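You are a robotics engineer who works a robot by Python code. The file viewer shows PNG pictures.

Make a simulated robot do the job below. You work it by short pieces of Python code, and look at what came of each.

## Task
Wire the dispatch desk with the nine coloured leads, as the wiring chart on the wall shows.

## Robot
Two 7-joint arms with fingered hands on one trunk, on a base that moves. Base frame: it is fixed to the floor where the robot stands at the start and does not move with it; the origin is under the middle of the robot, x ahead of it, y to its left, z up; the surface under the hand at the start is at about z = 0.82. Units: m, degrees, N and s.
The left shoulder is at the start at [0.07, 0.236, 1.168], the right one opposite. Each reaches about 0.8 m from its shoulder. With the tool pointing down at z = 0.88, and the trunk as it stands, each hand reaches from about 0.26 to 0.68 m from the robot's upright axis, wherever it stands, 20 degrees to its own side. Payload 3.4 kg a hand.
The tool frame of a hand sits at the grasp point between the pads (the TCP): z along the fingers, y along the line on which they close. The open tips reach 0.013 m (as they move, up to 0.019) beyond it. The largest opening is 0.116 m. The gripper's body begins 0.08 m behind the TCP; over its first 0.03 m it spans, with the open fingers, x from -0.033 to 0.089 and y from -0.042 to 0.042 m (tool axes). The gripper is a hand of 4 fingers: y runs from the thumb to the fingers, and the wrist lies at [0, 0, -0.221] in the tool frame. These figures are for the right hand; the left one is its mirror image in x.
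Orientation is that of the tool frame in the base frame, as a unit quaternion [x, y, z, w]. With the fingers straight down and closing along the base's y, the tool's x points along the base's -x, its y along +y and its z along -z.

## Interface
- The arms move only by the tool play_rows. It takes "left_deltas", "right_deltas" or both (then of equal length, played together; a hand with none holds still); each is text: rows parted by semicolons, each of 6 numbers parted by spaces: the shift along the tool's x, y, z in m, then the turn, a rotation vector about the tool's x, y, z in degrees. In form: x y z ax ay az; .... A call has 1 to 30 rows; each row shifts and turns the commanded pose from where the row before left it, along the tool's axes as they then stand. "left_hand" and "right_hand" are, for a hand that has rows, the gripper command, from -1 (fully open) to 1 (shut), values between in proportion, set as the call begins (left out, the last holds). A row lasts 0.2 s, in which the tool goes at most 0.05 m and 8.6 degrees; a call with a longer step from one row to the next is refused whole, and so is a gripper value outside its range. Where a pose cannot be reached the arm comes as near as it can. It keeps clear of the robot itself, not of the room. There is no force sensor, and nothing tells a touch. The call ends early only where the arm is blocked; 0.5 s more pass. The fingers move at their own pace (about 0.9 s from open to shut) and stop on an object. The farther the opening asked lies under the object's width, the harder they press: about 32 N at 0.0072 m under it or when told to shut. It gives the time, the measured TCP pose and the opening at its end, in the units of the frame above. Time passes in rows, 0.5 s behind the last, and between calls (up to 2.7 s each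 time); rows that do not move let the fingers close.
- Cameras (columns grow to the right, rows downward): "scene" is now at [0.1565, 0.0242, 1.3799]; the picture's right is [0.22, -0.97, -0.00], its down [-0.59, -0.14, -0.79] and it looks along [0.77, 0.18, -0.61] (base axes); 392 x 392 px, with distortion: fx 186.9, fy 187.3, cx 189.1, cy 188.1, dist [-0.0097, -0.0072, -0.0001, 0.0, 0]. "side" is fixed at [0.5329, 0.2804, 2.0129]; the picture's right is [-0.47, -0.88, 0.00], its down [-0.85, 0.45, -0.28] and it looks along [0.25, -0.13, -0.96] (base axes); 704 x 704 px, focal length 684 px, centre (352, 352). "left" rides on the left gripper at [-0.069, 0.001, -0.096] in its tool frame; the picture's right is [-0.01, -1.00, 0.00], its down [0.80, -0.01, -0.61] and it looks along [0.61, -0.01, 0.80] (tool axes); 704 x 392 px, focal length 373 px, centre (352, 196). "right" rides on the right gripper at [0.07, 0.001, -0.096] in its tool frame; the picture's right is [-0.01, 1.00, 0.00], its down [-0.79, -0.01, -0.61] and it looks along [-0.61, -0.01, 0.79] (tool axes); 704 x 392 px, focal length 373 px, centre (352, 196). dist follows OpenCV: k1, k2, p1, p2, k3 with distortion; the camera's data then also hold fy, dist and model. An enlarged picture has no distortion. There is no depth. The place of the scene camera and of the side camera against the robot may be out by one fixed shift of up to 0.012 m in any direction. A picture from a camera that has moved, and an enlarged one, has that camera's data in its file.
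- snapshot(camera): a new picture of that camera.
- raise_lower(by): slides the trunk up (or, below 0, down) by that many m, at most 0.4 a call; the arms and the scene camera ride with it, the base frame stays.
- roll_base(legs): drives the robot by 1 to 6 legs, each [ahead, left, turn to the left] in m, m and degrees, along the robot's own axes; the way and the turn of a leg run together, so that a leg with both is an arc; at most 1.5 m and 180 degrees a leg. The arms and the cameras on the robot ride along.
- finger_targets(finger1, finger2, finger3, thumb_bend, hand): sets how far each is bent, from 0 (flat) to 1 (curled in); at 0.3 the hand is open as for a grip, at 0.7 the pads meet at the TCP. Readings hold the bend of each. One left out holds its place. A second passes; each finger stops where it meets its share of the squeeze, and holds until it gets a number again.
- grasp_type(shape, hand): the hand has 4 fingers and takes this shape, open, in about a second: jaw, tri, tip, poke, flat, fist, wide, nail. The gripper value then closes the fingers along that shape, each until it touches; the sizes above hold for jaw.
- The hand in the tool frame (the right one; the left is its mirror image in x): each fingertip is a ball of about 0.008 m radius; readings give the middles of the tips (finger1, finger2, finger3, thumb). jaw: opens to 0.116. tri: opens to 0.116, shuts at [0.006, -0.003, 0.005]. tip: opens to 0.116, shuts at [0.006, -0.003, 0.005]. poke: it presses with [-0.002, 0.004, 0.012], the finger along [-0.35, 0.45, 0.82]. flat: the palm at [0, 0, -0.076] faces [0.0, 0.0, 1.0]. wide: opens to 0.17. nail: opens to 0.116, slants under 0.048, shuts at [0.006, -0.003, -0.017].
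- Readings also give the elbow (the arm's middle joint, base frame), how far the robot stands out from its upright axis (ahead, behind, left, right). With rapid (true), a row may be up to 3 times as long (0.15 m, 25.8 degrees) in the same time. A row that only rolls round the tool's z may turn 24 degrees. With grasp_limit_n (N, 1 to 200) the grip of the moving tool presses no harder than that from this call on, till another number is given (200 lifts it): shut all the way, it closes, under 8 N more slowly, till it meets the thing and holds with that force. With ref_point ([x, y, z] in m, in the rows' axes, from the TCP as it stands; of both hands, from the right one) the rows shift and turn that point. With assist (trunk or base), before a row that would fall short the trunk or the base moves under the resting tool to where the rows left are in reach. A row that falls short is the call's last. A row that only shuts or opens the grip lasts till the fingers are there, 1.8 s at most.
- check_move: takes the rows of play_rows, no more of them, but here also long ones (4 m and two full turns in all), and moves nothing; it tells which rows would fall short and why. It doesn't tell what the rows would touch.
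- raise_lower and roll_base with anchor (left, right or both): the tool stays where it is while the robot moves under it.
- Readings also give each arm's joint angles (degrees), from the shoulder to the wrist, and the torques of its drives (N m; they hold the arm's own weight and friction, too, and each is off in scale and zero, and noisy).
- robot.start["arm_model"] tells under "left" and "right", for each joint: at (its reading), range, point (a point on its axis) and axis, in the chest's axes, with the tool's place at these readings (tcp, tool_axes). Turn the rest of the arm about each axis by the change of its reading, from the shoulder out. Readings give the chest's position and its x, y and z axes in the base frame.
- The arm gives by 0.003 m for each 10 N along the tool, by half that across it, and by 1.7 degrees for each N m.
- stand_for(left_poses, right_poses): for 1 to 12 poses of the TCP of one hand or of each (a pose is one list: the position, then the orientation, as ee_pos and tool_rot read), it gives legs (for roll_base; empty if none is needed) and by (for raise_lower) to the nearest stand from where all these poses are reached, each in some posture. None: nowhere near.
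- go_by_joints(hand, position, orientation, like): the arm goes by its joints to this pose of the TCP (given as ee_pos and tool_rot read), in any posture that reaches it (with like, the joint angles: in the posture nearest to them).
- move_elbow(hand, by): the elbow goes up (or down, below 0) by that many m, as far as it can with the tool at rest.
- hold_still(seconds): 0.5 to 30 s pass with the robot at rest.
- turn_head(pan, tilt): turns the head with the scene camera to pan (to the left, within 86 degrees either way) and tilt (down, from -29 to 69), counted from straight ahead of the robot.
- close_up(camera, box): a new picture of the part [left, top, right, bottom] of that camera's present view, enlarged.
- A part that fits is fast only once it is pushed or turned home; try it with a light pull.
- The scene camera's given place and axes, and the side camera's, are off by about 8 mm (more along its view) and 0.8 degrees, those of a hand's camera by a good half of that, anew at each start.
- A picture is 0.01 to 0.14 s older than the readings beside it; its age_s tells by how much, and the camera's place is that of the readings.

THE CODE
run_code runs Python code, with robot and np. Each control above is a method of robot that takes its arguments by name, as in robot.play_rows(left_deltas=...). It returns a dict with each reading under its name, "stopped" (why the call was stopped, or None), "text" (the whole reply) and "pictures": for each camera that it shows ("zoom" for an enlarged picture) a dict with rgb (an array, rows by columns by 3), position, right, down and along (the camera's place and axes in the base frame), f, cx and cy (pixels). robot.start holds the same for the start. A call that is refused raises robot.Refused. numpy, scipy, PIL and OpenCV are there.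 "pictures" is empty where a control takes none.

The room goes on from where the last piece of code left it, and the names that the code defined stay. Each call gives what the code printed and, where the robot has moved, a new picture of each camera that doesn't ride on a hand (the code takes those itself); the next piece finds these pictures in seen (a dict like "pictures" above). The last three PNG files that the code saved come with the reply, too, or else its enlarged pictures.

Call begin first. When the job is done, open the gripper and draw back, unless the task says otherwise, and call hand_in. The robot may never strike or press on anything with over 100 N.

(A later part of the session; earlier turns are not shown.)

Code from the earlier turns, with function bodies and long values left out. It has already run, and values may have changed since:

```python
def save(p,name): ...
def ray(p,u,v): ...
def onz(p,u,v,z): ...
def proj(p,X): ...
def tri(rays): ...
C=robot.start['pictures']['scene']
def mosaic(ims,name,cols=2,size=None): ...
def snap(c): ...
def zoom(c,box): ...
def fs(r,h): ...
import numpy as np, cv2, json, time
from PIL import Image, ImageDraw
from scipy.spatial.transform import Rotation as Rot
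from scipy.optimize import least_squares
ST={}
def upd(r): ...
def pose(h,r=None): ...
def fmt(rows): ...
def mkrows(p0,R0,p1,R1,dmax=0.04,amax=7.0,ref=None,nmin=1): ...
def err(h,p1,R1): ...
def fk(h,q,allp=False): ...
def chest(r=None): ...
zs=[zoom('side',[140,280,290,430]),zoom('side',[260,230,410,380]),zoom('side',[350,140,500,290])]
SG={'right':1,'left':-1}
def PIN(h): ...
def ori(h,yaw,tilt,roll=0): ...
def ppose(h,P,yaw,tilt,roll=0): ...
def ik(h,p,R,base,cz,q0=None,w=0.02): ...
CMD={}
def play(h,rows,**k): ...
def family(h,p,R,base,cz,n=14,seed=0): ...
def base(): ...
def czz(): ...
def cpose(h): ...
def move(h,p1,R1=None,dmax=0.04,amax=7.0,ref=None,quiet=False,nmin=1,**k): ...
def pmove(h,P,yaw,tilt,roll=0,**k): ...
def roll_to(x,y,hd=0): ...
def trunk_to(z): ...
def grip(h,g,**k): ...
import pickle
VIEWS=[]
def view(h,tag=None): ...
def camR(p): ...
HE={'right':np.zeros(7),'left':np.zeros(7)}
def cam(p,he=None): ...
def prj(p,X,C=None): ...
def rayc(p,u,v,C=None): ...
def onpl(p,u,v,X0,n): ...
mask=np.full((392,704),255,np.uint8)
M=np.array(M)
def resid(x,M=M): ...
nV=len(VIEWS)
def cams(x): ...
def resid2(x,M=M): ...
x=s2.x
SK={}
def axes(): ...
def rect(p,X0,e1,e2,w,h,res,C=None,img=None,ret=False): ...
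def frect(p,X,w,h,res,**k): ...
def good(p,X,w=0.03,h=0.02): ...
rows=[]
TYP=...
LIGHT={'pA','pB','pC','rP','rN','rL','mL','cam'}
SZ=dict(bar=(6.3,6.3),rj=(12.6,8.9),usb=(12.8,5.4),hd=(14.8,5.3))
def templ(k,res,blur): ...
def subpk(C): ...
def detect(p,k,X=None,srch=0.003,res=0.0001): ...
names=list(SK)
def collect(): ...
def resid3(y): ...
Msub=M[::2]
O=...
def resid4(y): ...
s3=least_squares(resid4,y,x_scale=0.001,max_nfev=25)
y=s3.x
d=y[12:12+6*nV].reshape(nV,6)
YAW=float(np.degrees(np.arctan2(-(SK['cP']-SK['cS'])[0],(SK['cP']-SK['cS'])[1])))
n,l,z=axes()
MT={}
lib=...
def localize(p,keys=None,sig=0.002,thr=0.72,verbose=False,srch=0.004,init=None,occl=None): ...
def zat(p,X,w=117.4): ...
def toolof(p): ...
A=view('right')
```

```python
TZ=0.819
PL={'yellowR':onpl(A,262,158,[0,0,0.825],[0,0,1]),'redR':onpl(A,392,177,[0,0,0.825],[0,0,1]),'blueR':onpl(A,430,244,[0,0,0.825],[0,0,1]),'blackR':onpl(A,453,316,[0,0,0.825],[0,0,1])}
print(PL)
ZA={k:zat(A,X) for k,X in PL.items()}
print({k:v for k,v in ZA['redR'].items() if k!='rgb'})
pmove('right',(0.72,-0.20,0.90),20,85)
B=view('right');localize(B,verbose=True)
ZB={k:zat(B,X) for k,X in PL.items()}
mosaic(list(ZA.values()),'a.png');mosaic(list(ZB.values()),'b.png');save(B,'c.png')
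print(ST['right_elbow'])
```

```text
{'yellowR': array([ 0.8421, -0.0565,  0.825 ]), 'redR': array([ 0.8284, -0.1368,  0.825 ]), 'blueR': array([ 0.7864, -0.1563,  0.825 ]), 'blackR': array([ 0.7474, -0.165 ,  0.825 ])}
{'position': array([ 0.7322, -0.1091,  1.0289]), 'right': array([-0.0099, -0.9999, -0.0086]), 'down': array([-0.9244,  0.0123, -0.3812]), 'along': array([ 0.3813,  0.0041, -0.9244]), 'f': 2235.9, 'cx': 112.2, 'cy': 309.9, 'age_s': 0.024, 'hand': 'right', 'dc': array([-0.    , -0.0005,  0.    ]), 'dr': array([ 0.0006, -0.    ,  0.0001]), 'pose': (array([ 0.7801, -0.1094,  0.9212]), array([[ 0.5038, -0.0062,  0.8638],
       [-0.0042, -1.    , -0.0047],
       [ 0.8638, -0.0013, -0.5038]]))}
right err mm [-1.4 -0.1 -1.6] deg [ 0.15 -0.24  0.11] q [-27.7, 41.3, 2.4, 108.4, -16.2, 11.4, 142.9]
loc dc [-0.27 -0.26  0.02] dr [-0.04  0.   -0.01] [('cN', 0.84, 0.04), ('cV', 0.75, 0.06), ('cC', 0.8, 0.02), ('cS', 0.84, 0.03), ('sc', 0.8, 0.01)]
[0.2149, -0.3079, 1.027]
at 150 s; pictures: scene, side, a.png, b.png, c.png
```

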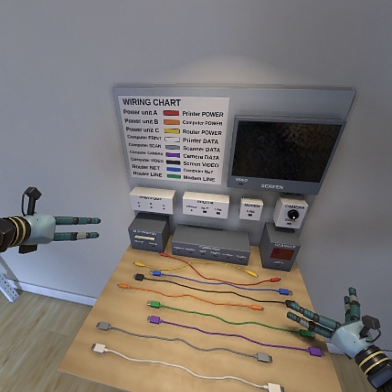

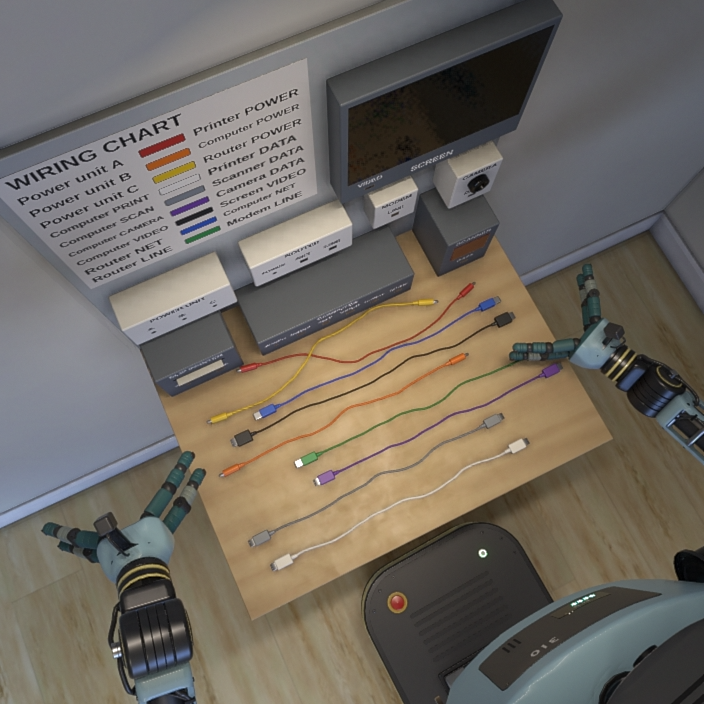

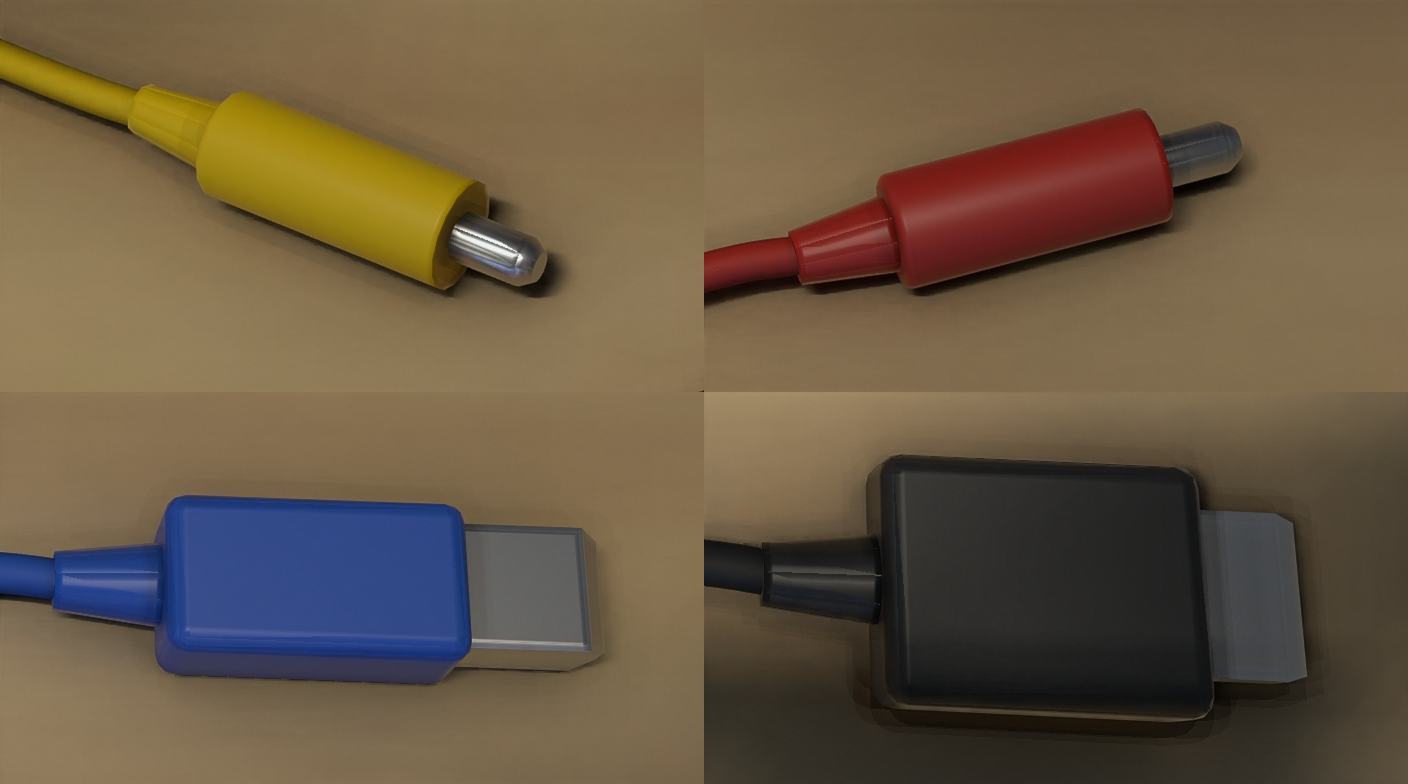

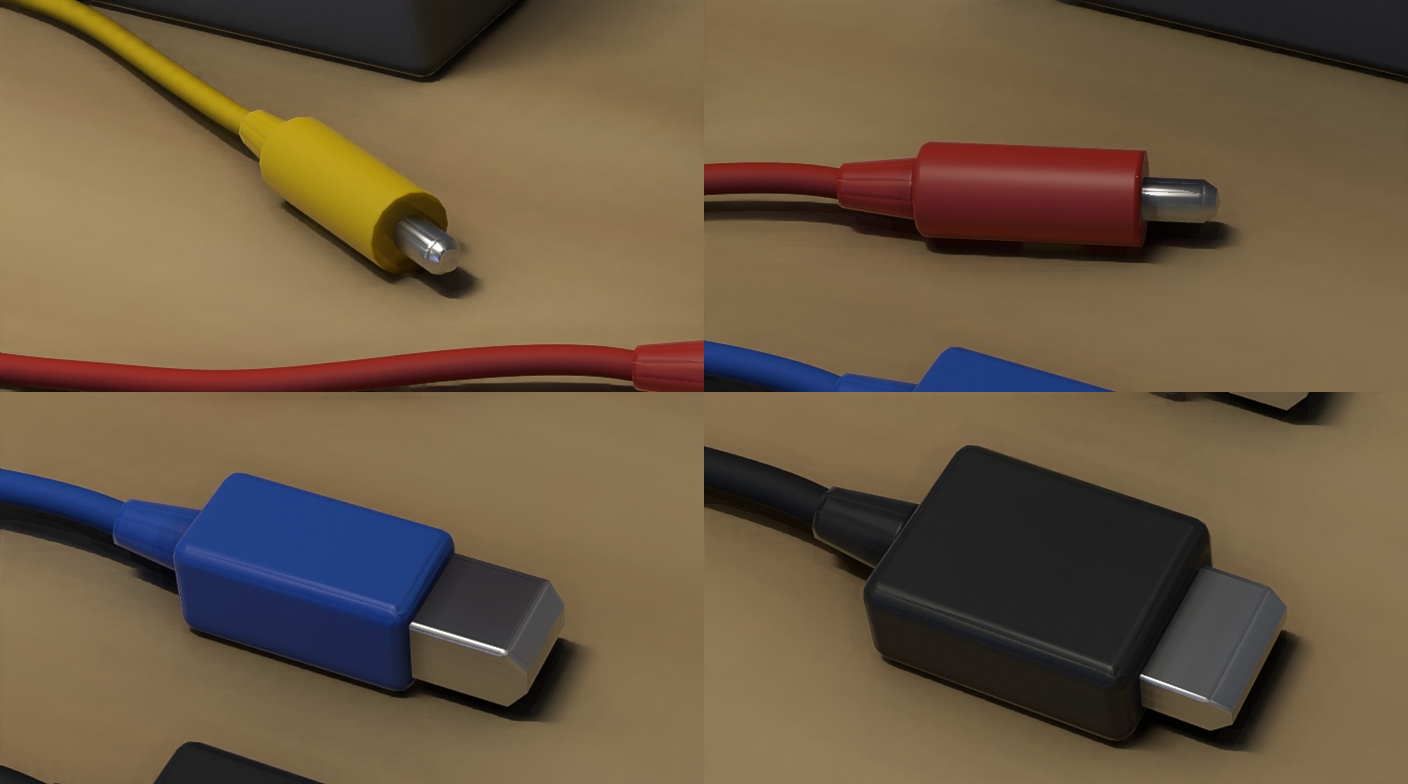

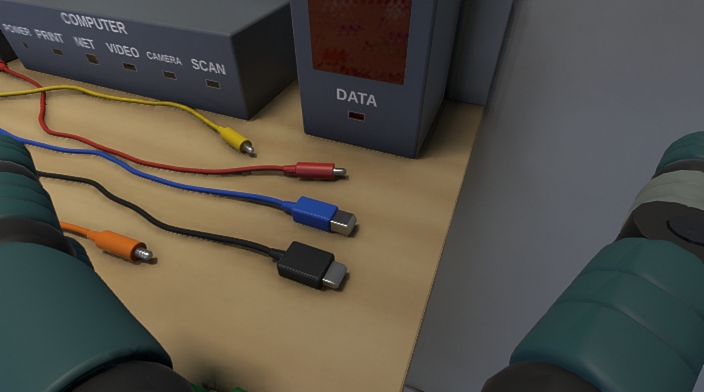

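```python
pmove('right',(0.76,-0.14,0.98),0,60)
lib=r'''
from scipy.spatial import ConvexHull
# L,W,H,r ; tip l,w,h,chamfer (mm)
DIM=dict(bar=[28,12,12,1.0,9.5,5.5,5.5,1.0],rj=[28,15,12,1.5,12,11.7,8,1.0],hd=[26,21,11,1.5,8,14,4.5,1.0],usb=[26,17,9,1.5,9,12,4.5,1.0])
_ang=np.linspace(0,2*np.pi,24,endpoint=False)
_sph=np.array([[np.cos(a)*np.cos(b),np.sin(a)*np.cos(b),np.sin(b)] for a in np.radians([0,22.5,45,67.5,90]) for b in np.radians([0,22.5,45,67.5])]+[[0,0,1]])
_sg=np.array([[a,b,c] for a in(-1,1) for b in(-1,1) for c in(-1,1)])
def ring(x,r): return np.c_[np.full(24,x),r*np.cos(_ang),r*np.sin(_ang)]
def parts(t,D=None):
    L,W,H,r,l,w,h,c=DIM[t] if D is None else D
    if t=='bar':
        body=np.vstack([ring(0,W/2-0.3),ring(-0.3,W/2),ring(-L+r,W/2),ring(-L+0.3*r,W/2-0.3*r),ring(-L,W/2-r)])
        tip=np.vstack([ring(0,w/2),ring(l-1.5*c,w/2),ring(l,w/2-c)])
    else:
        body=np.vstack([s*(np.array([L/2-r,W/2-r,H/2-r])+r*_sph) for s in _sg])-np.array([L/2,0,0])
        q=_sg[:4,1:]
        tip=np.vstack([np.c_[np.full(4,x),q*[a/2,b/2]] for x,a,b in[(0,w,h),(l-1.5*c,w,h),(l,w-2*c,h-2*c)]])
    rel=np.vstack([ring(-L,3.6),ring(-L-9.5,2.7)])
    return [body/1000,tip/1000,rel/1000]
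def blocked(Xl,cl,eq):
    d=cl-Xl;a=Xl@eq[:,:3].T+eq[:,3]+1e-4;b=d@eq[:,:3].T
    with np.errstate(all='ignore'):
        t=-a/b
    lo=np.where(b<0,t,0).max(1);hi=np.where(b>0,t,1).min(1)
    return np.maximum(lo,0)<hi
def outline(p,t,P,R,D=None,step=8,use=(0,1,2)):
    ps=parts(t,D);eqs=[ConvexHull(q).equations for q in ps];C=cam(p);cl=R.T@(C[0]-P);out=[];off=np.cumsum([0]+[len(q) for q in ps]);allp=np.vstack(ps)
    for k in use:
        q=ps[k];uv=prj(p,P+q@R.T,C);v=ConvexHull(uv).vertices
        v2=np.roll(v,-1);e=uv[v2]-uv[v];ln=np.linalg.norm(e,axis=1);cs=np.r_[0,np.cumsum(ln)]
        s=np.arange(0,cs[-1],step);i=np.searchsorted(cs,s,'right')-1;a=(s-cs[i])/ln[i]
        nr=np.c_[e[i,1],-e[i,0]]/ln[i,None];Xl=q[v[i]]*(1-a[:,None])+q[v2[i]]*a[:,None]
        ok=np.ones(len(s),bool)
        for j in range(3):
            if j!=k: ok&=~blocked(Xl,cl,eqs[j])
        out.append(np.c_[v[i]+off[k],v2[i]+off[k],a,nr,np.full(len(s),k)][ok])
    return np.vstack(out)
def opts(o,t,P,R,D=None):
    A=np.vstack(parts(t,D));return P+(A[o[:,0].astype(int)]*(1-o[:,2:3])+A[o[:,1].astype(int)]*o[:,2:3])@R.T
def feat(p,sig=1.2):
    if 'feat' not in p:
        g=np.log(cv2.GaussianBlur(p['rgb'].astype(np.float32),(0,0),sig)+12)
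        p['feat']=np.dstack([g[...,0]-g[...,1],g[...,2]-g[...,1],0.35*g.mean(2)]).astype(np.float32)
    return p['feat']
def fitplug(pics,t,P,R,radii=(25,15,8,5,3),free=None,prior=None,use=(0,1,2),xmin=-1):
    """pose of a plug from outlines; prior(P,R)->residuals; free: indices of DIM to fit"""
    D=np.array(DIM[t],float);free=list(free or []);P=np.array(P,float)
    for rad in radii:
        data=[]
        for p in pics:
            k=p['f']/2236;r=max(2,int(round(rad*max(k,0.4))))
            o=outline(p,t,P,R,D,step=max(2,5*k),use=use);X=opts(o,t,P,R,D);uv=prj(p,X);H,W=p['rgb'].shape[:2]
            ok=(uv[:,0]>3)&(uv[:,0]<W-4)&(uv[:,1]>3)&(uv[:,1]<H-4)&((X-P)@R[:,0]>xmin)
            if 'occ' in p: ok&=~p['occ'](X)
            o=o[ok];uv=uv[ok]
            if len(o)==0: continue
            s=np.arange(-r-1,r+2);G=(uv[:,None]+s[None,:,None]*o[:,None,3:5]).astype(np.float32)
            V=cv2.remap(feat(p),G[...,0],G[...,1],cv2.INTER_LINEAR,borderMode=cv2.BORDER_REPLICATE)
            g=np.linalg.norm(V[:,2:]-V[:,:-2],axis=2);gw=g*np.exp(-0.5*(s[1:-1]/r)**2)
            i=np.clip(gw.argmax(1),1,g.shape[1]-2);I=np.arange(len(i));a,b,c=g[I,i-1],g[I,i],g[I,i+1]
            dd=s[1:-1][i]+np.clip(0.5*(a-c)/np.minimum(a-2*b+c,-1e-6),-1,1)
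            w=np.clip(b/0.08,0,1)*(b>=np.maximum(a,c))*np.where(o[:,5]==2,0.4,1)
            data.append((p,o,uv+dd[:,None]*o[:,3:5],w,cam(p)))
        sc=max(0.8,rad/5)
        def unpack(x):
            D2=D.copy();D2[free]+=x[6:]*1000
            return P+x[:3],R@Rot.from_rotvec(x[3:6]*30).as_matrix(),D2
        def f(x,raw=False):
            P2,R2,D2=unpack(x);E=[]
            for p,o,m,w,C in data:
                e=np.sum((prj(p,opts(o,t,P2,R2,D2),C)-m)*o[:,3:5],1)
                E.append(np.c_[e,w] if raw else np.sign(e)*np.sqrt(np.log1p((e/sc)**2))*np.sqrt(w)*0.7)
            if raw: return E
            return np.r_[np.concatenate(E),x[:3]/0.02,x[3:6]*30/0.3,x[6:]/0.003,prior(P2,R2) if prior else []]
        x=least_squares(f,np.zeros(6+len(free)),x_scale=0.001,max_nfev=15).x
        q=[round(float(np.mean((np.abs(E[:,0])<1.5)*(E[:,1]>0.3))),2) for E in f(x,True)]
        P,R,D=unpack(x)
    return P,R,D,q
def draw(p,t,P,R,D=None,col=(0,255,0),im=None,step=7):
    im=p['rgb'].copy() if im is None else im
    for u,v in prj(p,opts(outline(p,t,P,R,D,step=step),t,P,R,D)):
        if 0<=u<im.shape[1]-1 and 0<=v<im.shape[0]-1: cv2.circle(im,(int(round(u)),int(round(v))),1,col,-1)
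    return im
def Rz(a): return Rot.from_euler('z',a,degrees=True).as_matrix()
def ypr(R): return Rot.from_matrix(R).as_euler('ZYX',degrees=True).round(2)
'''
open('lib9.py','w').write(lib); exec(lib)
ini={'yellowR':('bar',(465,238),(145,108)),'redR':('bar',(455,165),(95,257)),'blueR':('rj',(458,198),(55,188)),'blackR':('hd',(495,200),(60,183))}
ims=[];FIT={}
for k,(t,a,b) in ini.items():
    P=onpl(ZA[k],*a,[0,0,0.825],[0,0,1]);Q=onpl(ZA[k],*b,[0,0,0.825],[0,0,1]);R=Rz(np.degrees(np.arctan2(*(P-Q)[[1,0]])))
    P,R,D,q=fitplug([ZA[k],ZB[k]],t,P,R,radii=(30,25,15,10,8,5,3,3),free=[0,1,4,5] if t=='bar' else [0,1,2,4,5,6])
    print(k,P,ypr(R),D.round(2),q);FIT[k]=(P,R,D)
    ims+=[draw(ZA[k],t,P,R,D),draw(ZB[k],t,P,R,D)]
mosaic(ims[:4],'a.png');mosaic(ims[4:],'b.png')
```

```text
right err mm [ 1.1  0.7 -1.1] deg [-0.11 -0.25  0.2 ] q [9.1, 50.2, -22.8, 128.7, 9.4, -63.3, 139.3]
yellowR [ 0.8379 -0.0676  0.8246] [-113.86    0.09   -0.82] [27.74 11.92 12.    1.    9.19  5.37  5.5   1.  ] [0.71, 0.72]
redR [ 0.8321 -0.1467  0.8247] [-74.68  -0.05   0.84] [28.09 11.98 12.    1.    8.91  5.41  5.5   1.  ] [0.81, 0.8]
blueR [ 0.7858 -0.1656  0.825 ] [-92.45   0.22  -0.6 ] [27.7  14.64 12.71  1.5  11.57 11.59  8.23  1.  ] [0.76, 0.73]
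blackR [ 0.7469 -0.1767  0.824 ] [-93.2   -1.07  -0.4 ] [27.56 20.74 11.55  1.5   9.39 14.57  3.6   1.  ] [0.75, 0.63]
at 152 s; pictures: scene, side, a.png, b.png
```

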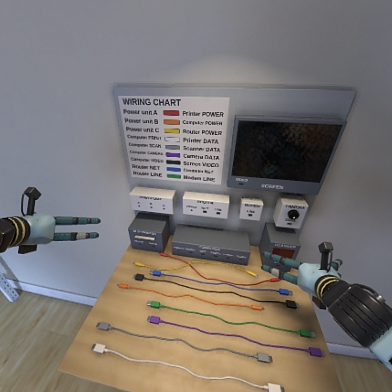

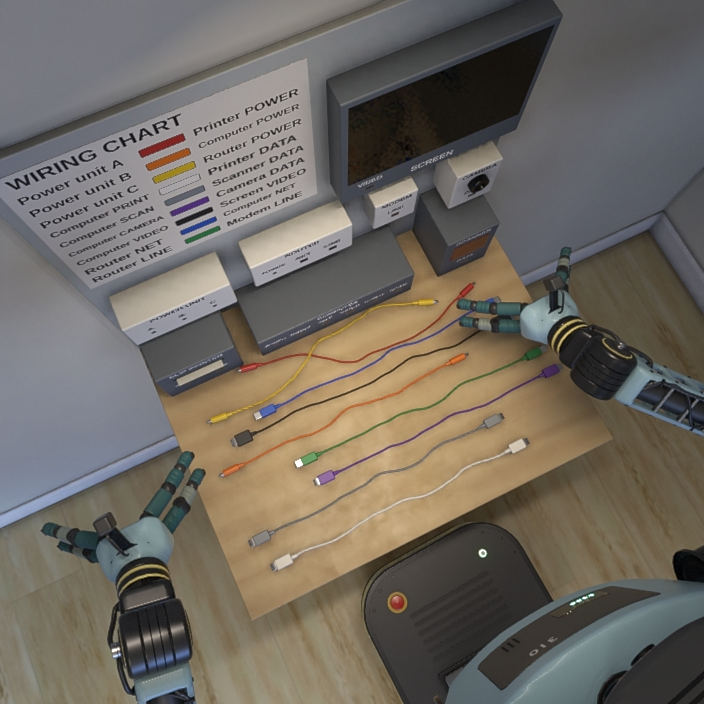

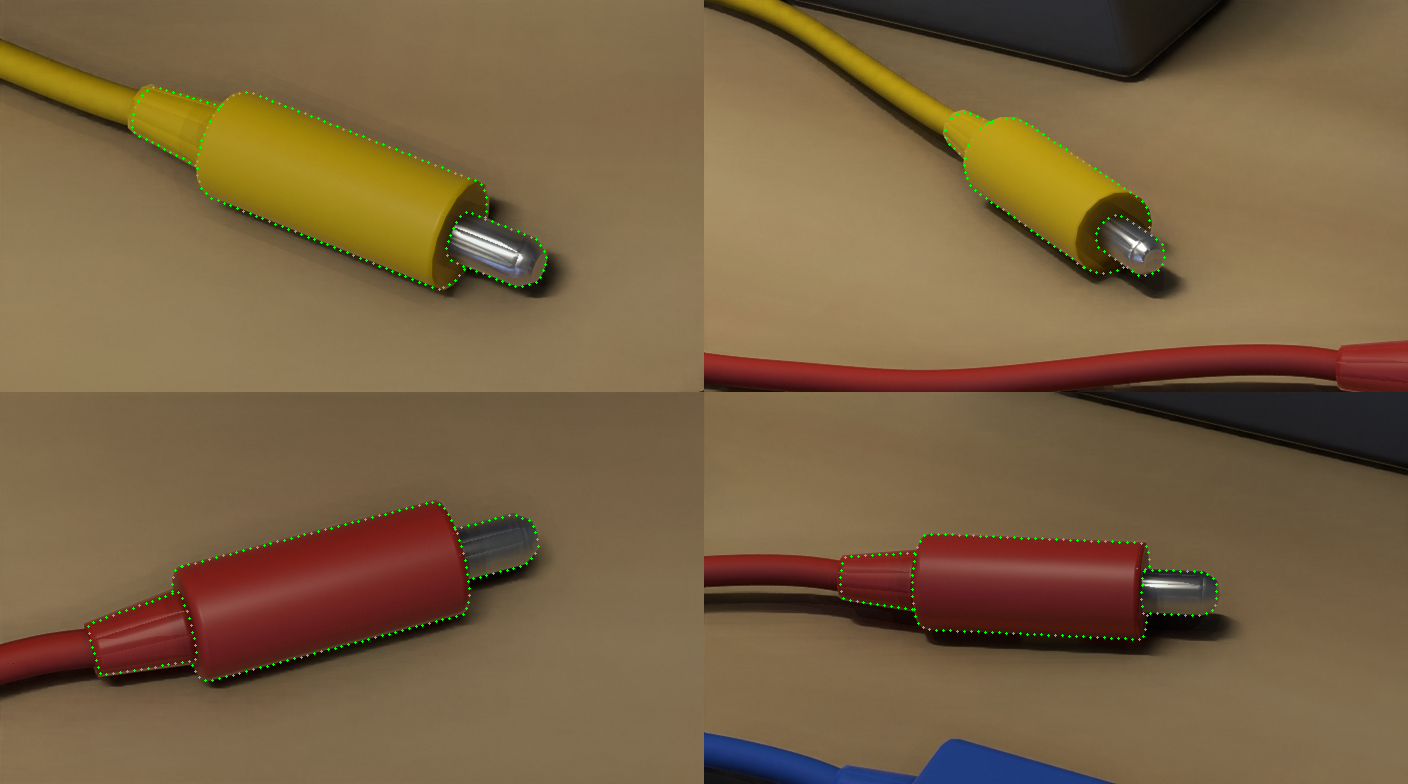

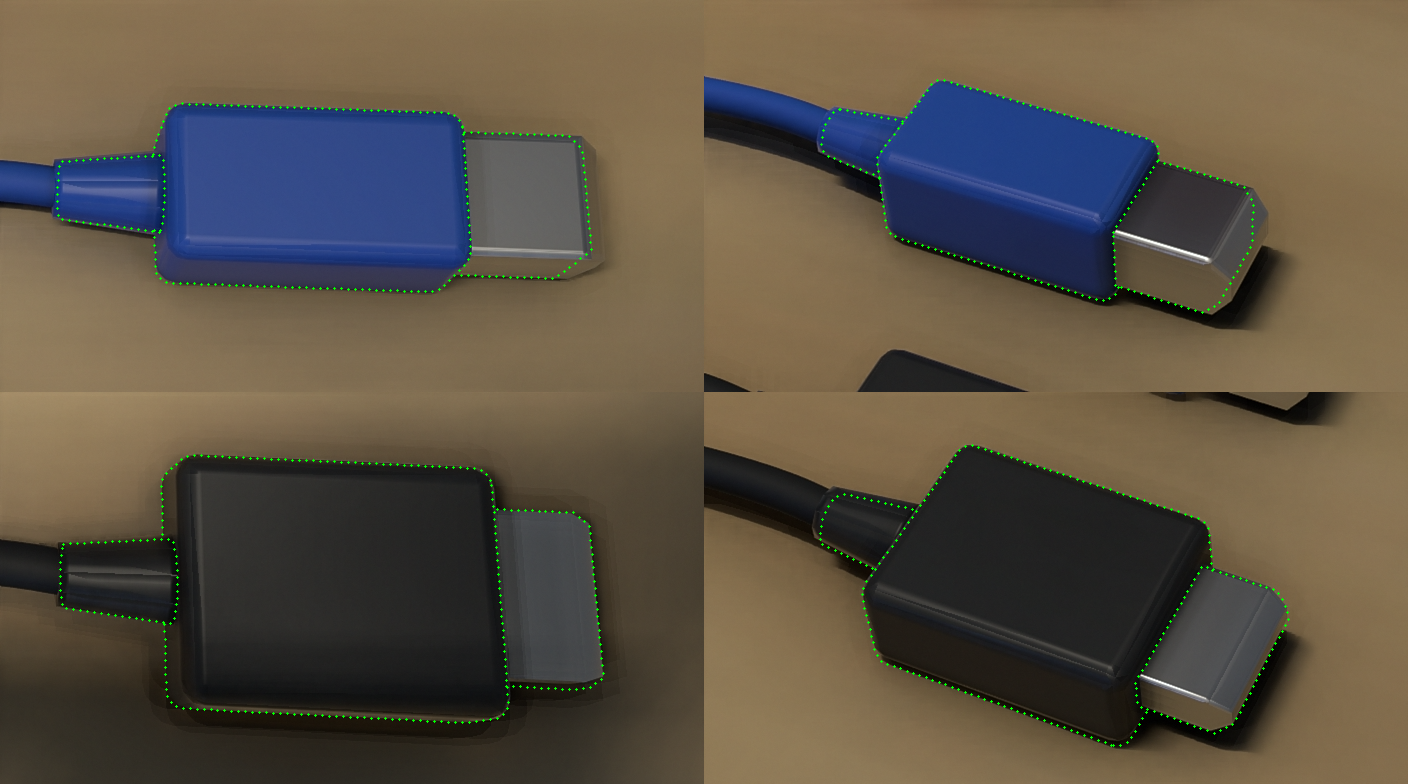

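```python
TZ=0.8189
DIM['bar']=[27.9,11.95,11.95,1.0,9.0,5.45,5.45,1.0];DIM['rj']=[27.7,14.7,12.7,1.5,13,11.6,8.1,1.0];DIM['hd']=[27.6,20.7,10.5,1.5,9.3,14.2,4.4,1.0];DIM['usb']=[27.7,16.7,9.7,1.5,9,12,4.5,1.0]
pts=[(0,'pA',65,245),(0,'pB',209,182),(0,'pC',351,120),(0,'prP',228,488),(0,'prD',379,420),(0,'cP',640,305),(1,'rP',69,202),(1,'rN',206,142),(1,'rL',342,83),(1,'cP',77,539),(1,'cPr',193,488),(1,'cN',308,436),(1,'cV',423,384),(1,'cC',536,334),(1,'cS',648,283),(2,'scr',93,221),(2,'mL',211,348),(2,'cam',572,257),(2,'sc',534,569)]
for zz in zs: zz['hand']='side'
def f(x):
    return np.concatenate([prj(zs[i],SK[k],cam(zs[i],np.r_[x,0]))-[u,v] for i,k,u,v in pts])
s=least_squares(f,np.zeros(6),x_scale=0.01);HE['side']=np.r_[s.x,0];print(s.x,np.abs(s.fun).max(),s.fun.std())
for nm,uv in dict(shelf=(47,228),corner=(375,297),wallR=(391,345)).items(): print(nm,onz(C,*uv,0))
lib=r'''
def side(box=None):
    p=snap('side') if box is None else zoom('side',box);p['hand']='side';return p
def D2B(nn,ll,zz=None):
    n,l,z=axes();return n*nn+l*ll+z*(TZ if zz is None else zz)
def B2D(X):
    n,l,z=axes();return np.array([X@n,X@l,X[2]])
def topview(name='a.png',box=(130,220,620,630),res=0.0007):
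    p=side(list(box));n,l,z=axes();w,h=0.80,0.50;c=(0.71,0.16)
    im=rect(p,D2B(*c,TZ+0.005),-l,-n,w,h,res);H,W=im.shape[:2]
    for ll in np.arange(-0.2,0.56,0.05):
        u=int(round((W-1)/2-(ll-c[1])/res));cv2.line(im,(u,H-8),(u,H),(0,255,255),1);cv2.putText(im,'%.2f'%ll,(u-15,H-12),0,0.38,(0,255,255),1)
    for nn in np.arange(0.5,0.96,0.05):
        v=int(round((H-1)/2-(nn-c[0])/res));cv2.line(im,(0,v),(8,v),(0,255,255),1);cv2.putText(im,'%.2f'%nn,(10,v+4),0,0.38,(0,255,255),1)
    Image.fromarray(im).save(name);TV.update(W=W,H=H,c=c,res=res);return im
TV={}
def tv(u,v): return D2B(TV['c'][0]-(v-(TV['H']-1)/2)*TV['res'],TV['c'][1]-(u-(TV['W']-1)/2)*TV['res'],TZ+0.005)
def tvplug(a,b):
    """a: shoulder (front of the body), b: a point behind on the axis"""
    P=tv(*a);Q=tv(*b);return P,float(np.degrees(np.arctan2(*(P-Q)[[1,0]])))
'''
open('lib10.py','w').write(lib); exec(lib)
pmove('right',(0.72,-0.30,1.08),0,55)
topview();print(ST['right_elbow'],ST['left_elbow'])
```

```text
[ 0.0014  0.0022  0.0064 -0.0075  0.0101 -0.0023] 1.0449677757777636 0.4018242229660985
shelf [1.0025 1.6004 0.    ]
corner [ 0.9932 -1.0997  0.    ]
wallR [ 0.7154 -1.0485  0.    ]
right err mm [ 0.7 -0.3  3. ] deg [-0.31  0.03  0.1 ] q [-24.5, 65.2, 36.2, 128.1, 55.6, -59.9, 115.2]
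[0.2689, -0.3847, 1.1202] [0.2902, 0.5795, 1.0785]
at 153 s; pictures: scene, side, a.png
```

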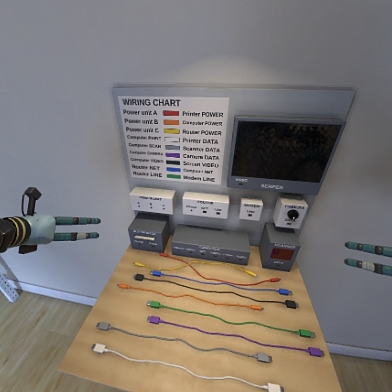

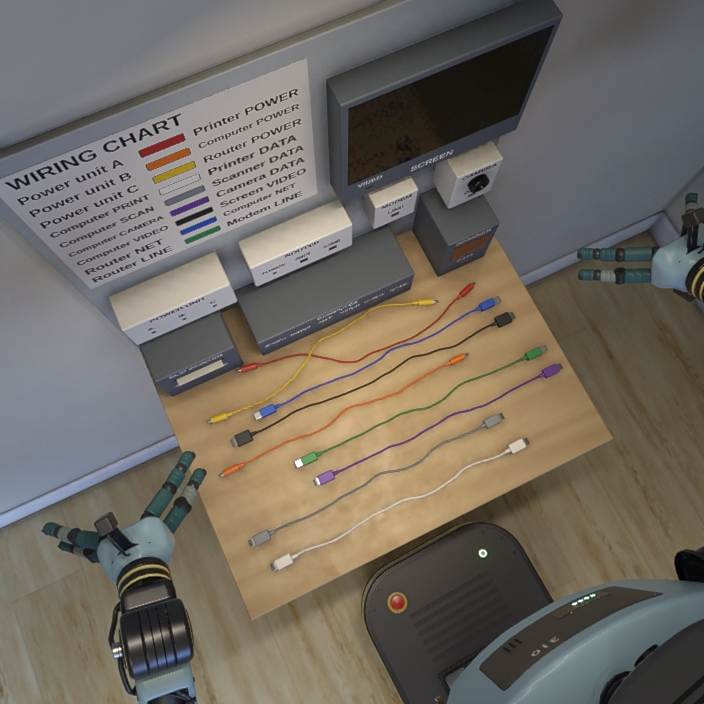

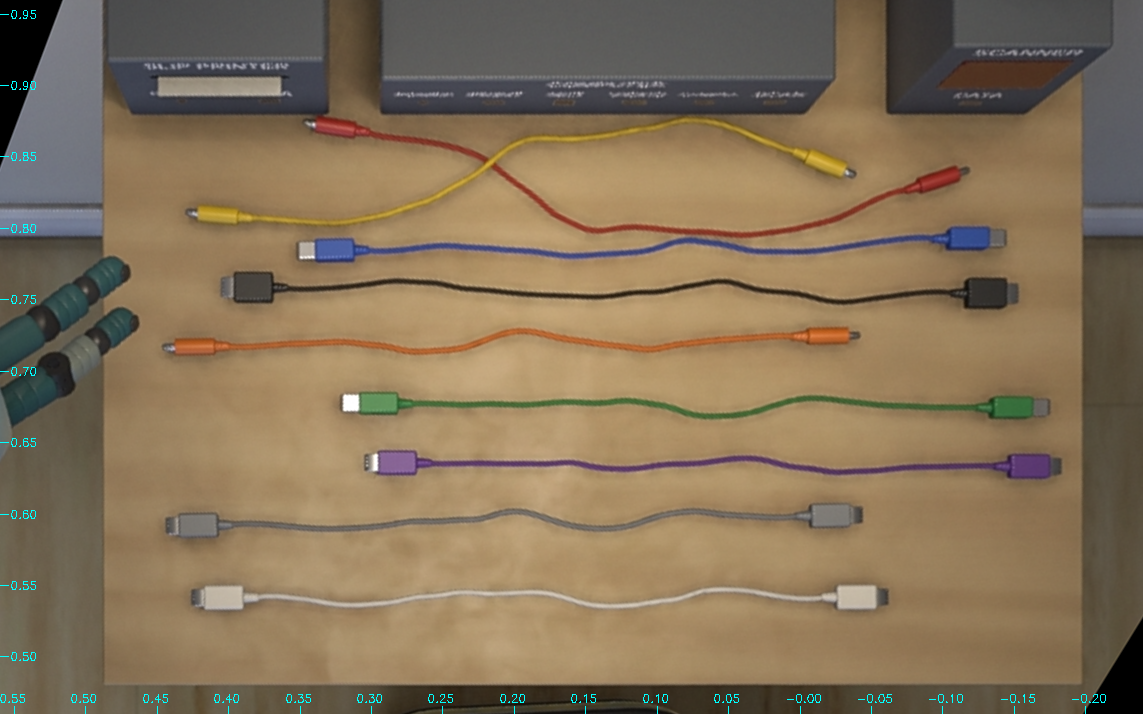

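```python
lib=r'''
def bend_for(gap): return 0.7-(gap/2+0.008-0.0077)/0.15
def ftarget(h,b,b2=None):
    return upd(robot.finger_targets(finger2=float(b),finger3=float(b if b2 is None else b2),hand=h))
def tips(h): return np.array(ST[h+'_fingertips'])
def posture(h,gap,g=0.3):
    upd(robot.grasp_type(shape='nail',hand=h));grip(h,g)
    for i in range(4):
        ftarget(h,bend_for(gap));t=tips(h)
        if min(t[1,2],t[2,2])>0.0035 and abs(t[1,1]-t[2,1]-0.016-gap)<0.003: break
    print(h,'tips',(tips(h)*1000).round(1).tolist())
'''
open('lib11.py','w').write(lib); exec(lib)
pmove('right',(0.74,-0.1,1.12),0,85)
def handview(h,xp):
    r=play(h,[[0]*6]);p,R=pose(h);S_=side();uv=prj(S_,p-R[:,2]*0.04);z_=side([uv[0]-90,uv[1]-90,uv[0]+90,uv[1]+90])
    im=rect(z_,p+R[:,0]*xp-R[:,2]*0.04,R[:,1],-R[:,2],0.2,0.16,0.0004);H,W=im.shape[:2]
    for yy in np.arange(-0.08,0.081,0.02):
        u=int(round((W-1)/2+yy/0.0004));cv2.line(im,(u,0),(u,H),(255,255,0) if abs(yy)<1e-6 else (0,160,160),1)
    for zz in np.arange(-0.1,0.03,0.02):
        v=int(round((H-1)/2-(zz+0.04)/0.0004));cv2.line(im,(0,v),(W,v),(255,255,0) if abs(zz)<1e-6 else (0,160,160),1)
    return im
ims=[]
for g in (0.3,0.7):
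    posture('right',0.022,g);ims.append(handview('right',0.019))
upd(robot.grasp_type(shape='jaw',hand='right'));grip('right',0.62);ims.append(handview('right',0.019))
upd(robot.grasp_type(shape='poke',hand='right'));ims.append(handview('right',0.019));print(tips('right'))
mosaic(ims,'a.png')
```

```text
right err mm [ 3.3 66.2 13.1] deg [ 0.01 -9.95  0.16] q [-1.6, 62.7, -2.5, 144.0, 10.7, -60.7, 147.1]
right tips [[19.0, 26.3, -15.5], [-18.9, 19.2, 4.1], [-20.0, -19.8, 3.7], [19.0, -26.2, -15.5]]
right tips [[18.8, 15.9, -17.4], [-18.8, 18.6, 5.1], [-19.7, -18.8, 4.8], [19.3, -15.4, -17.2]]
[[ 0.0191  0.0127 -0.0211]
 [-0.0191  0.012  -0.0214]
 [-0.0194 -0.0134 -0.0194]
 [ 0.002  -0.0001  0.0059]]
at 172 s; pictures: scene, side, a.png
```

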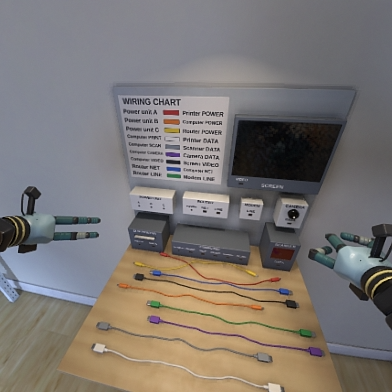

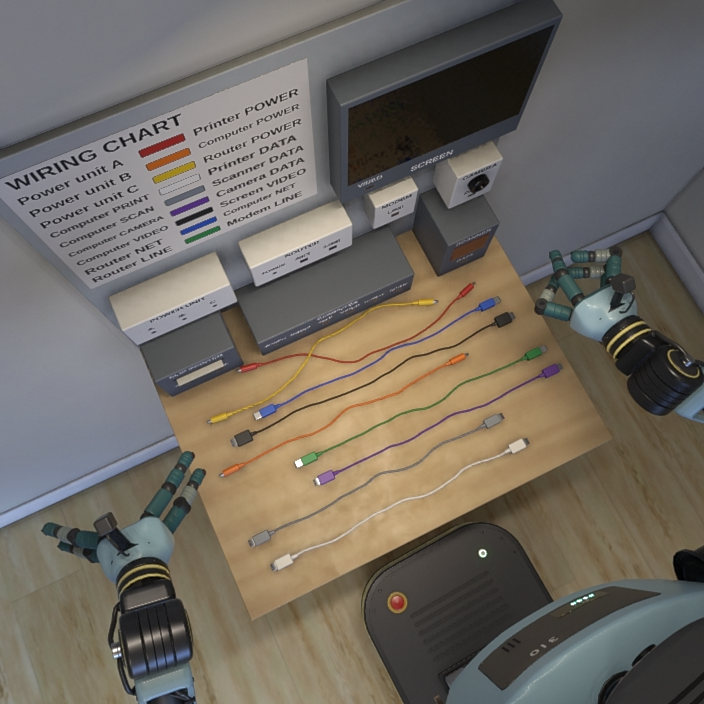

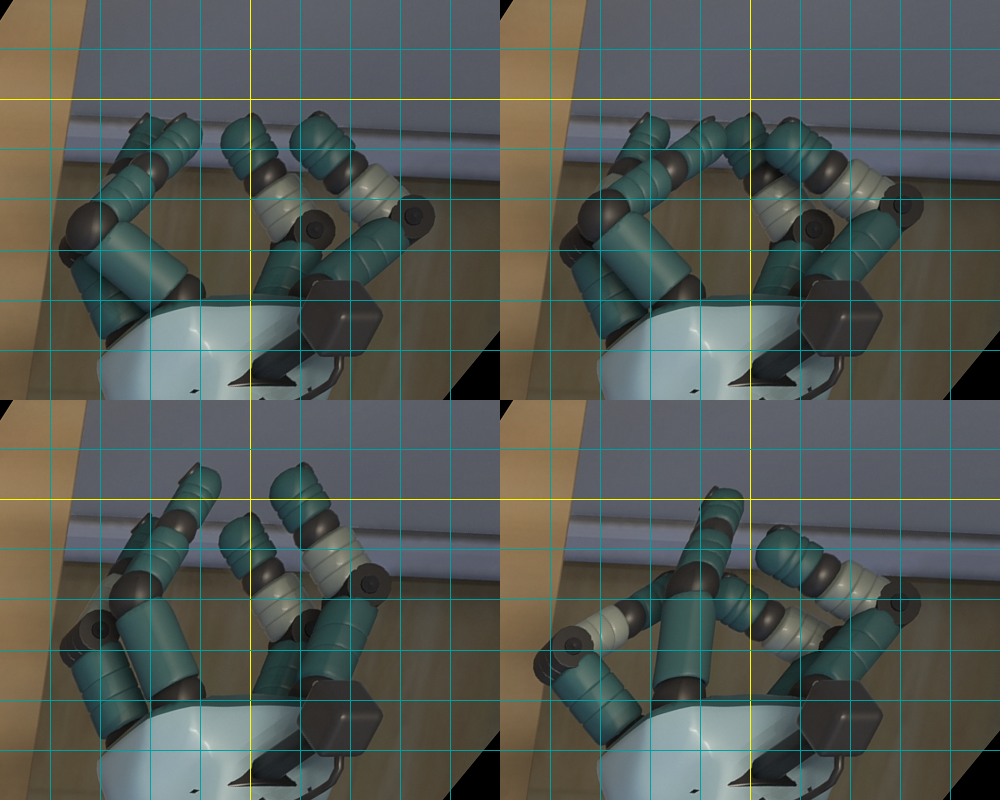

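```python
lib=r'''
BOX=dict(table=(0.48,1.0,-0.197,0.487,0.79,TZ),printer=(0.8796,1.0,0.329,0.469,0.8,0.916),paper=(0.86,0.9,0.355,0.445,0.885,0.895),computer=(0.8796,1.0,-0.012,0.293,0.8,0.886),scanner=(0.8796,1.0,-0.162,-0.06,0.8,0.95),
 power=(0.9275,1.0,0.294,0.465,0.988,1.062),router=(0.9375,1.0,0.088,0.261,0.988,1.062),modem=(0.9475,1.0,-0.027,0.046,0.988,1.062),camera=(0.9275,1.0,-0.162,-0.08,0.988,1.092),lens=(0.912,0.93,-0.139,-0.102,1.03,1.066),screen=(0.9474,1.0,-0.2,0.11,1.12,1.36),wall=(0.987,1.3,-2,2,0,3))
def handspheres(h,wide=0.074):
    s=SG[h];L=[]
    for y in(-1,1):
        L+=[(-0.019*s,0.02*y,0.005,0.008),(-0.019*s,0.033*y,-0.015,0.009),(-0.019*s,0.047*y,-0.034,0.0105),(-0.019*s,0.036*y,-0.07,0.012)]
        L+=[(0.019*s,0.026*y,-0.016,0.009),(0.019*s,(wide-0.009)*y,-0.046,0.010)] if wide>0.06 else [(0.019*s,0.02*y,0.005,0.009),(0.019*s,0.047*y,-0.034,0.0105)]
        L+=[(-0.015*s,0.025*y,-0.1,0.024),(0.015*s,0.025*y,-0.1,0.024)]
    L+=[(0.072*s,0,-0.1,0.021),(0,0,-0.16,0.042),(0,0,-0.221,0.06)]
    return np.array(L)
def clear(h,p,R,elbow=None,wide=0.074,skip=()):
    S=handspheres(h,wide);X=p+S[:,:3]@R.T;r=S[:,3]
    if elbow is not None:
        w=p-R[:,2]*0.221;a=np.linspace(0,1,6)[:,None];X=np.vstack([X,w*(1-a)+np.array(elbow)*a]);r=np.r_[r,np.full(6,0.06)]
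    n,l,z=axes();D=np.c_[X@n,X@l,X[:,2]];out=[]
    for k,b in BOX.items():
        if k in skip: continue
        b=np.array(b).reshape(3,2);d=np.linalg.norm(np.maximum(0,np.maximum(b[:,0]-D,D-b[:,1])),axis=1)-r
        out.append((round(float(d.min())*1000,1),k,int(d.argmin())))
    return sorted(out)[:3]
def chk(h,p1,R1,ref=None):
    p0,R0=cpose(h);rows=mkrows(p0,R0,np.array(p1,float),R1,0.06,12,ref)[:30]
    return robot.check_move(**{h+'_deltas':fmt(rows)})
def move(h,p1,R1=None,dmax=0.04,amax=7.0,ref=None,quiet=False,nmin=1,**k):
    if h not in CMD: CMD[h]=pose(h)
    p0,R0=CMD[h]; R1=R0 if R1 is None else R1; p1=np.array(p1,float)
    r=play(h,mkrows(p0,R0,p1,R1,dmax,amax,ref,nmin),**k)
    e=err(h,p1,R1);bad=np.linalg.norm(e[0])>0.009 or np.linalg.norm(e[1])>3 or r['stopped']
    if not quiet or bad: print(h,'err mm',(e[0]*1000).round(1),'deg',e[1].round(1),'q',np.round(ST[h+'_joint angles']).astype(int).tolist(),'elbow',np.round(ST[h+'_elbow'],2))
    if bad:
        CMD.pop(h,None);print([t for t in r['text'].split('\n') if not t.startswith(('left_','right_','chest','head','stands','robot x','trunk','clock'))]);raise RuntimeError('move fell short')
    return r
def roll_to(x,y,hd=0):
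    b=base();a=np.radians(b[2]);d=np.array([x-b[0],y-b[1]])
    legs=[[float(d[0]*np.cos(a)+d[1]*np.sin(a)),float(-d[0]*np.sin(a)+d[1]*np.cos(a)),0.0]]
    if abs(hd-b[2])>1.5: legs.append([0.,0.,float(hd-b[2])])
    r=upd(robot.roll_base(legs=legs));CMD.clear();print('base',base(),r['stopped'])
    if r['stopped']: raise RuntimeError('base stopped')
    return r
def trunk_to(z):
    r=upd(robot.raise_lower(by=float(z-czz())));CMD.clear();return r
def park(h,z=None):
    b=base();P=np.array([b[0],b[1],0])+Rz(b[2])@np.array([0.43,-0.52*SG[h],z or czz()-0.17])
    return pmove(h,P,b[2]-10*SG[h],45)
'''
open('lib12.py','w').write(lib); exec(lib)
CMD.clear()
p,R=ppose('right',(0.65,-0.41,1.05),-10,45)
r=chk('right',p,R);print(r)
park('right');park('left')
```

```text
{'stopped': None, 'text': 'every row is in reach\nright fingertips at the last pose, as now bent (base frame): [[0.658, -0.424, 1.094], [0.632, -0.418, 1.067], [0.637, -0.394, 1.066], [0.667, -0.412, 1.062]]', 'every row is in reach': '', 'right fingertips at the last pose, as now bent (base frame)': [[0.658, -0.424, 1.094], [0.632, -0.418, 1.067], [0.637, -0.394, 1.066], [0.667, -0.412, 1.062]], 'pictures': {}}
right err mm [-2.  -1.8  2.5] deg [-0.1 -0.  -0.2] q [-35, 56, 54, 121, 63, -71, 102] elbow [ 0.22 -0.37  1.1 ]
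left err mm [ 1.3 -0.4  1.2] deg [-0.1  0.2  0.5] q [-21, 49, 50, 120, 58, -80, 95] elbow [0.25 0.56 1.06]
at 175 s; pictures: scene, side
```

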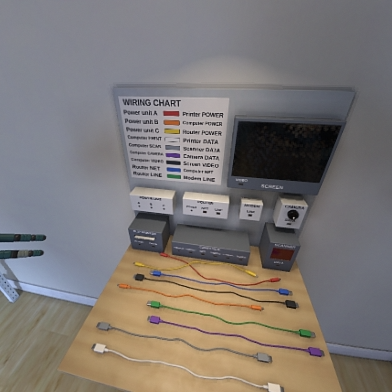

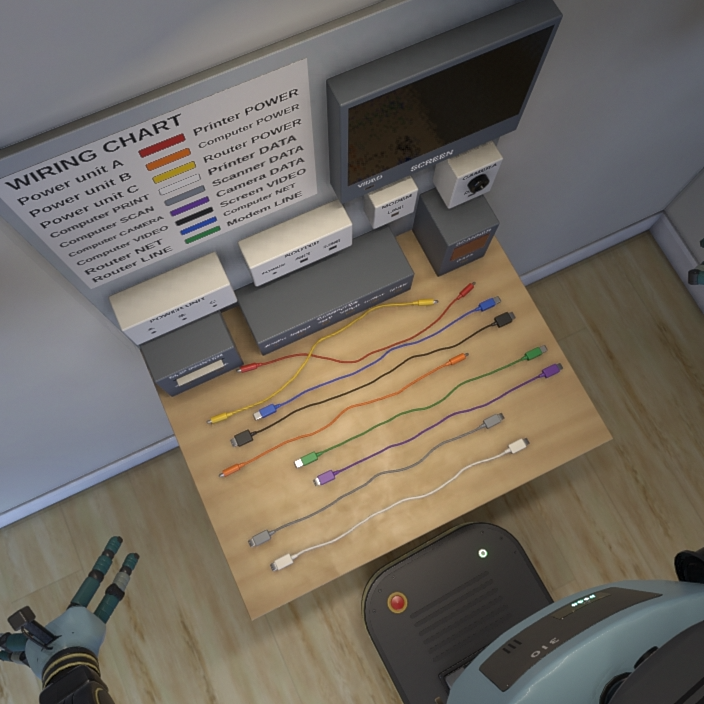

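```python
import itertools
def drawbox(p,im,b,col=(0,255,0),s=1):
    cs=[D2B(a,c,e) for a in b[:2] for c in b[2:4] for e in b[4:]]
    for i,j in itertools.combinations(range(8),2):
        if bin(i^j).count('1')==1:
            X=np.linspace(cs[i],cs[j],40);c,R,f=cam(p);ok=(X-c)@R[:,2]>0.02
            uv=(prj(p,X[ok])+0.5)*s-0.5
            if len(uv)>1: cv2.polylines(im,[np.clip(uv,-3000,3000).round().astype(np.int32)],False,col,1)
ims=[]
for i in (27,26,17,16,19,8):
    im=VIEWS[i]['rgb'].copy()
    for k,b in BOX.items():
        if k not in('wall','table'): drawbox(VIEWS[i],im,b,(255,0,0) if k in('paper','lens') else (0,255,0))
    ims.append(im)
mosaic(ims,'a.png')
```

```text
at 175 s; pictures: a.png
```

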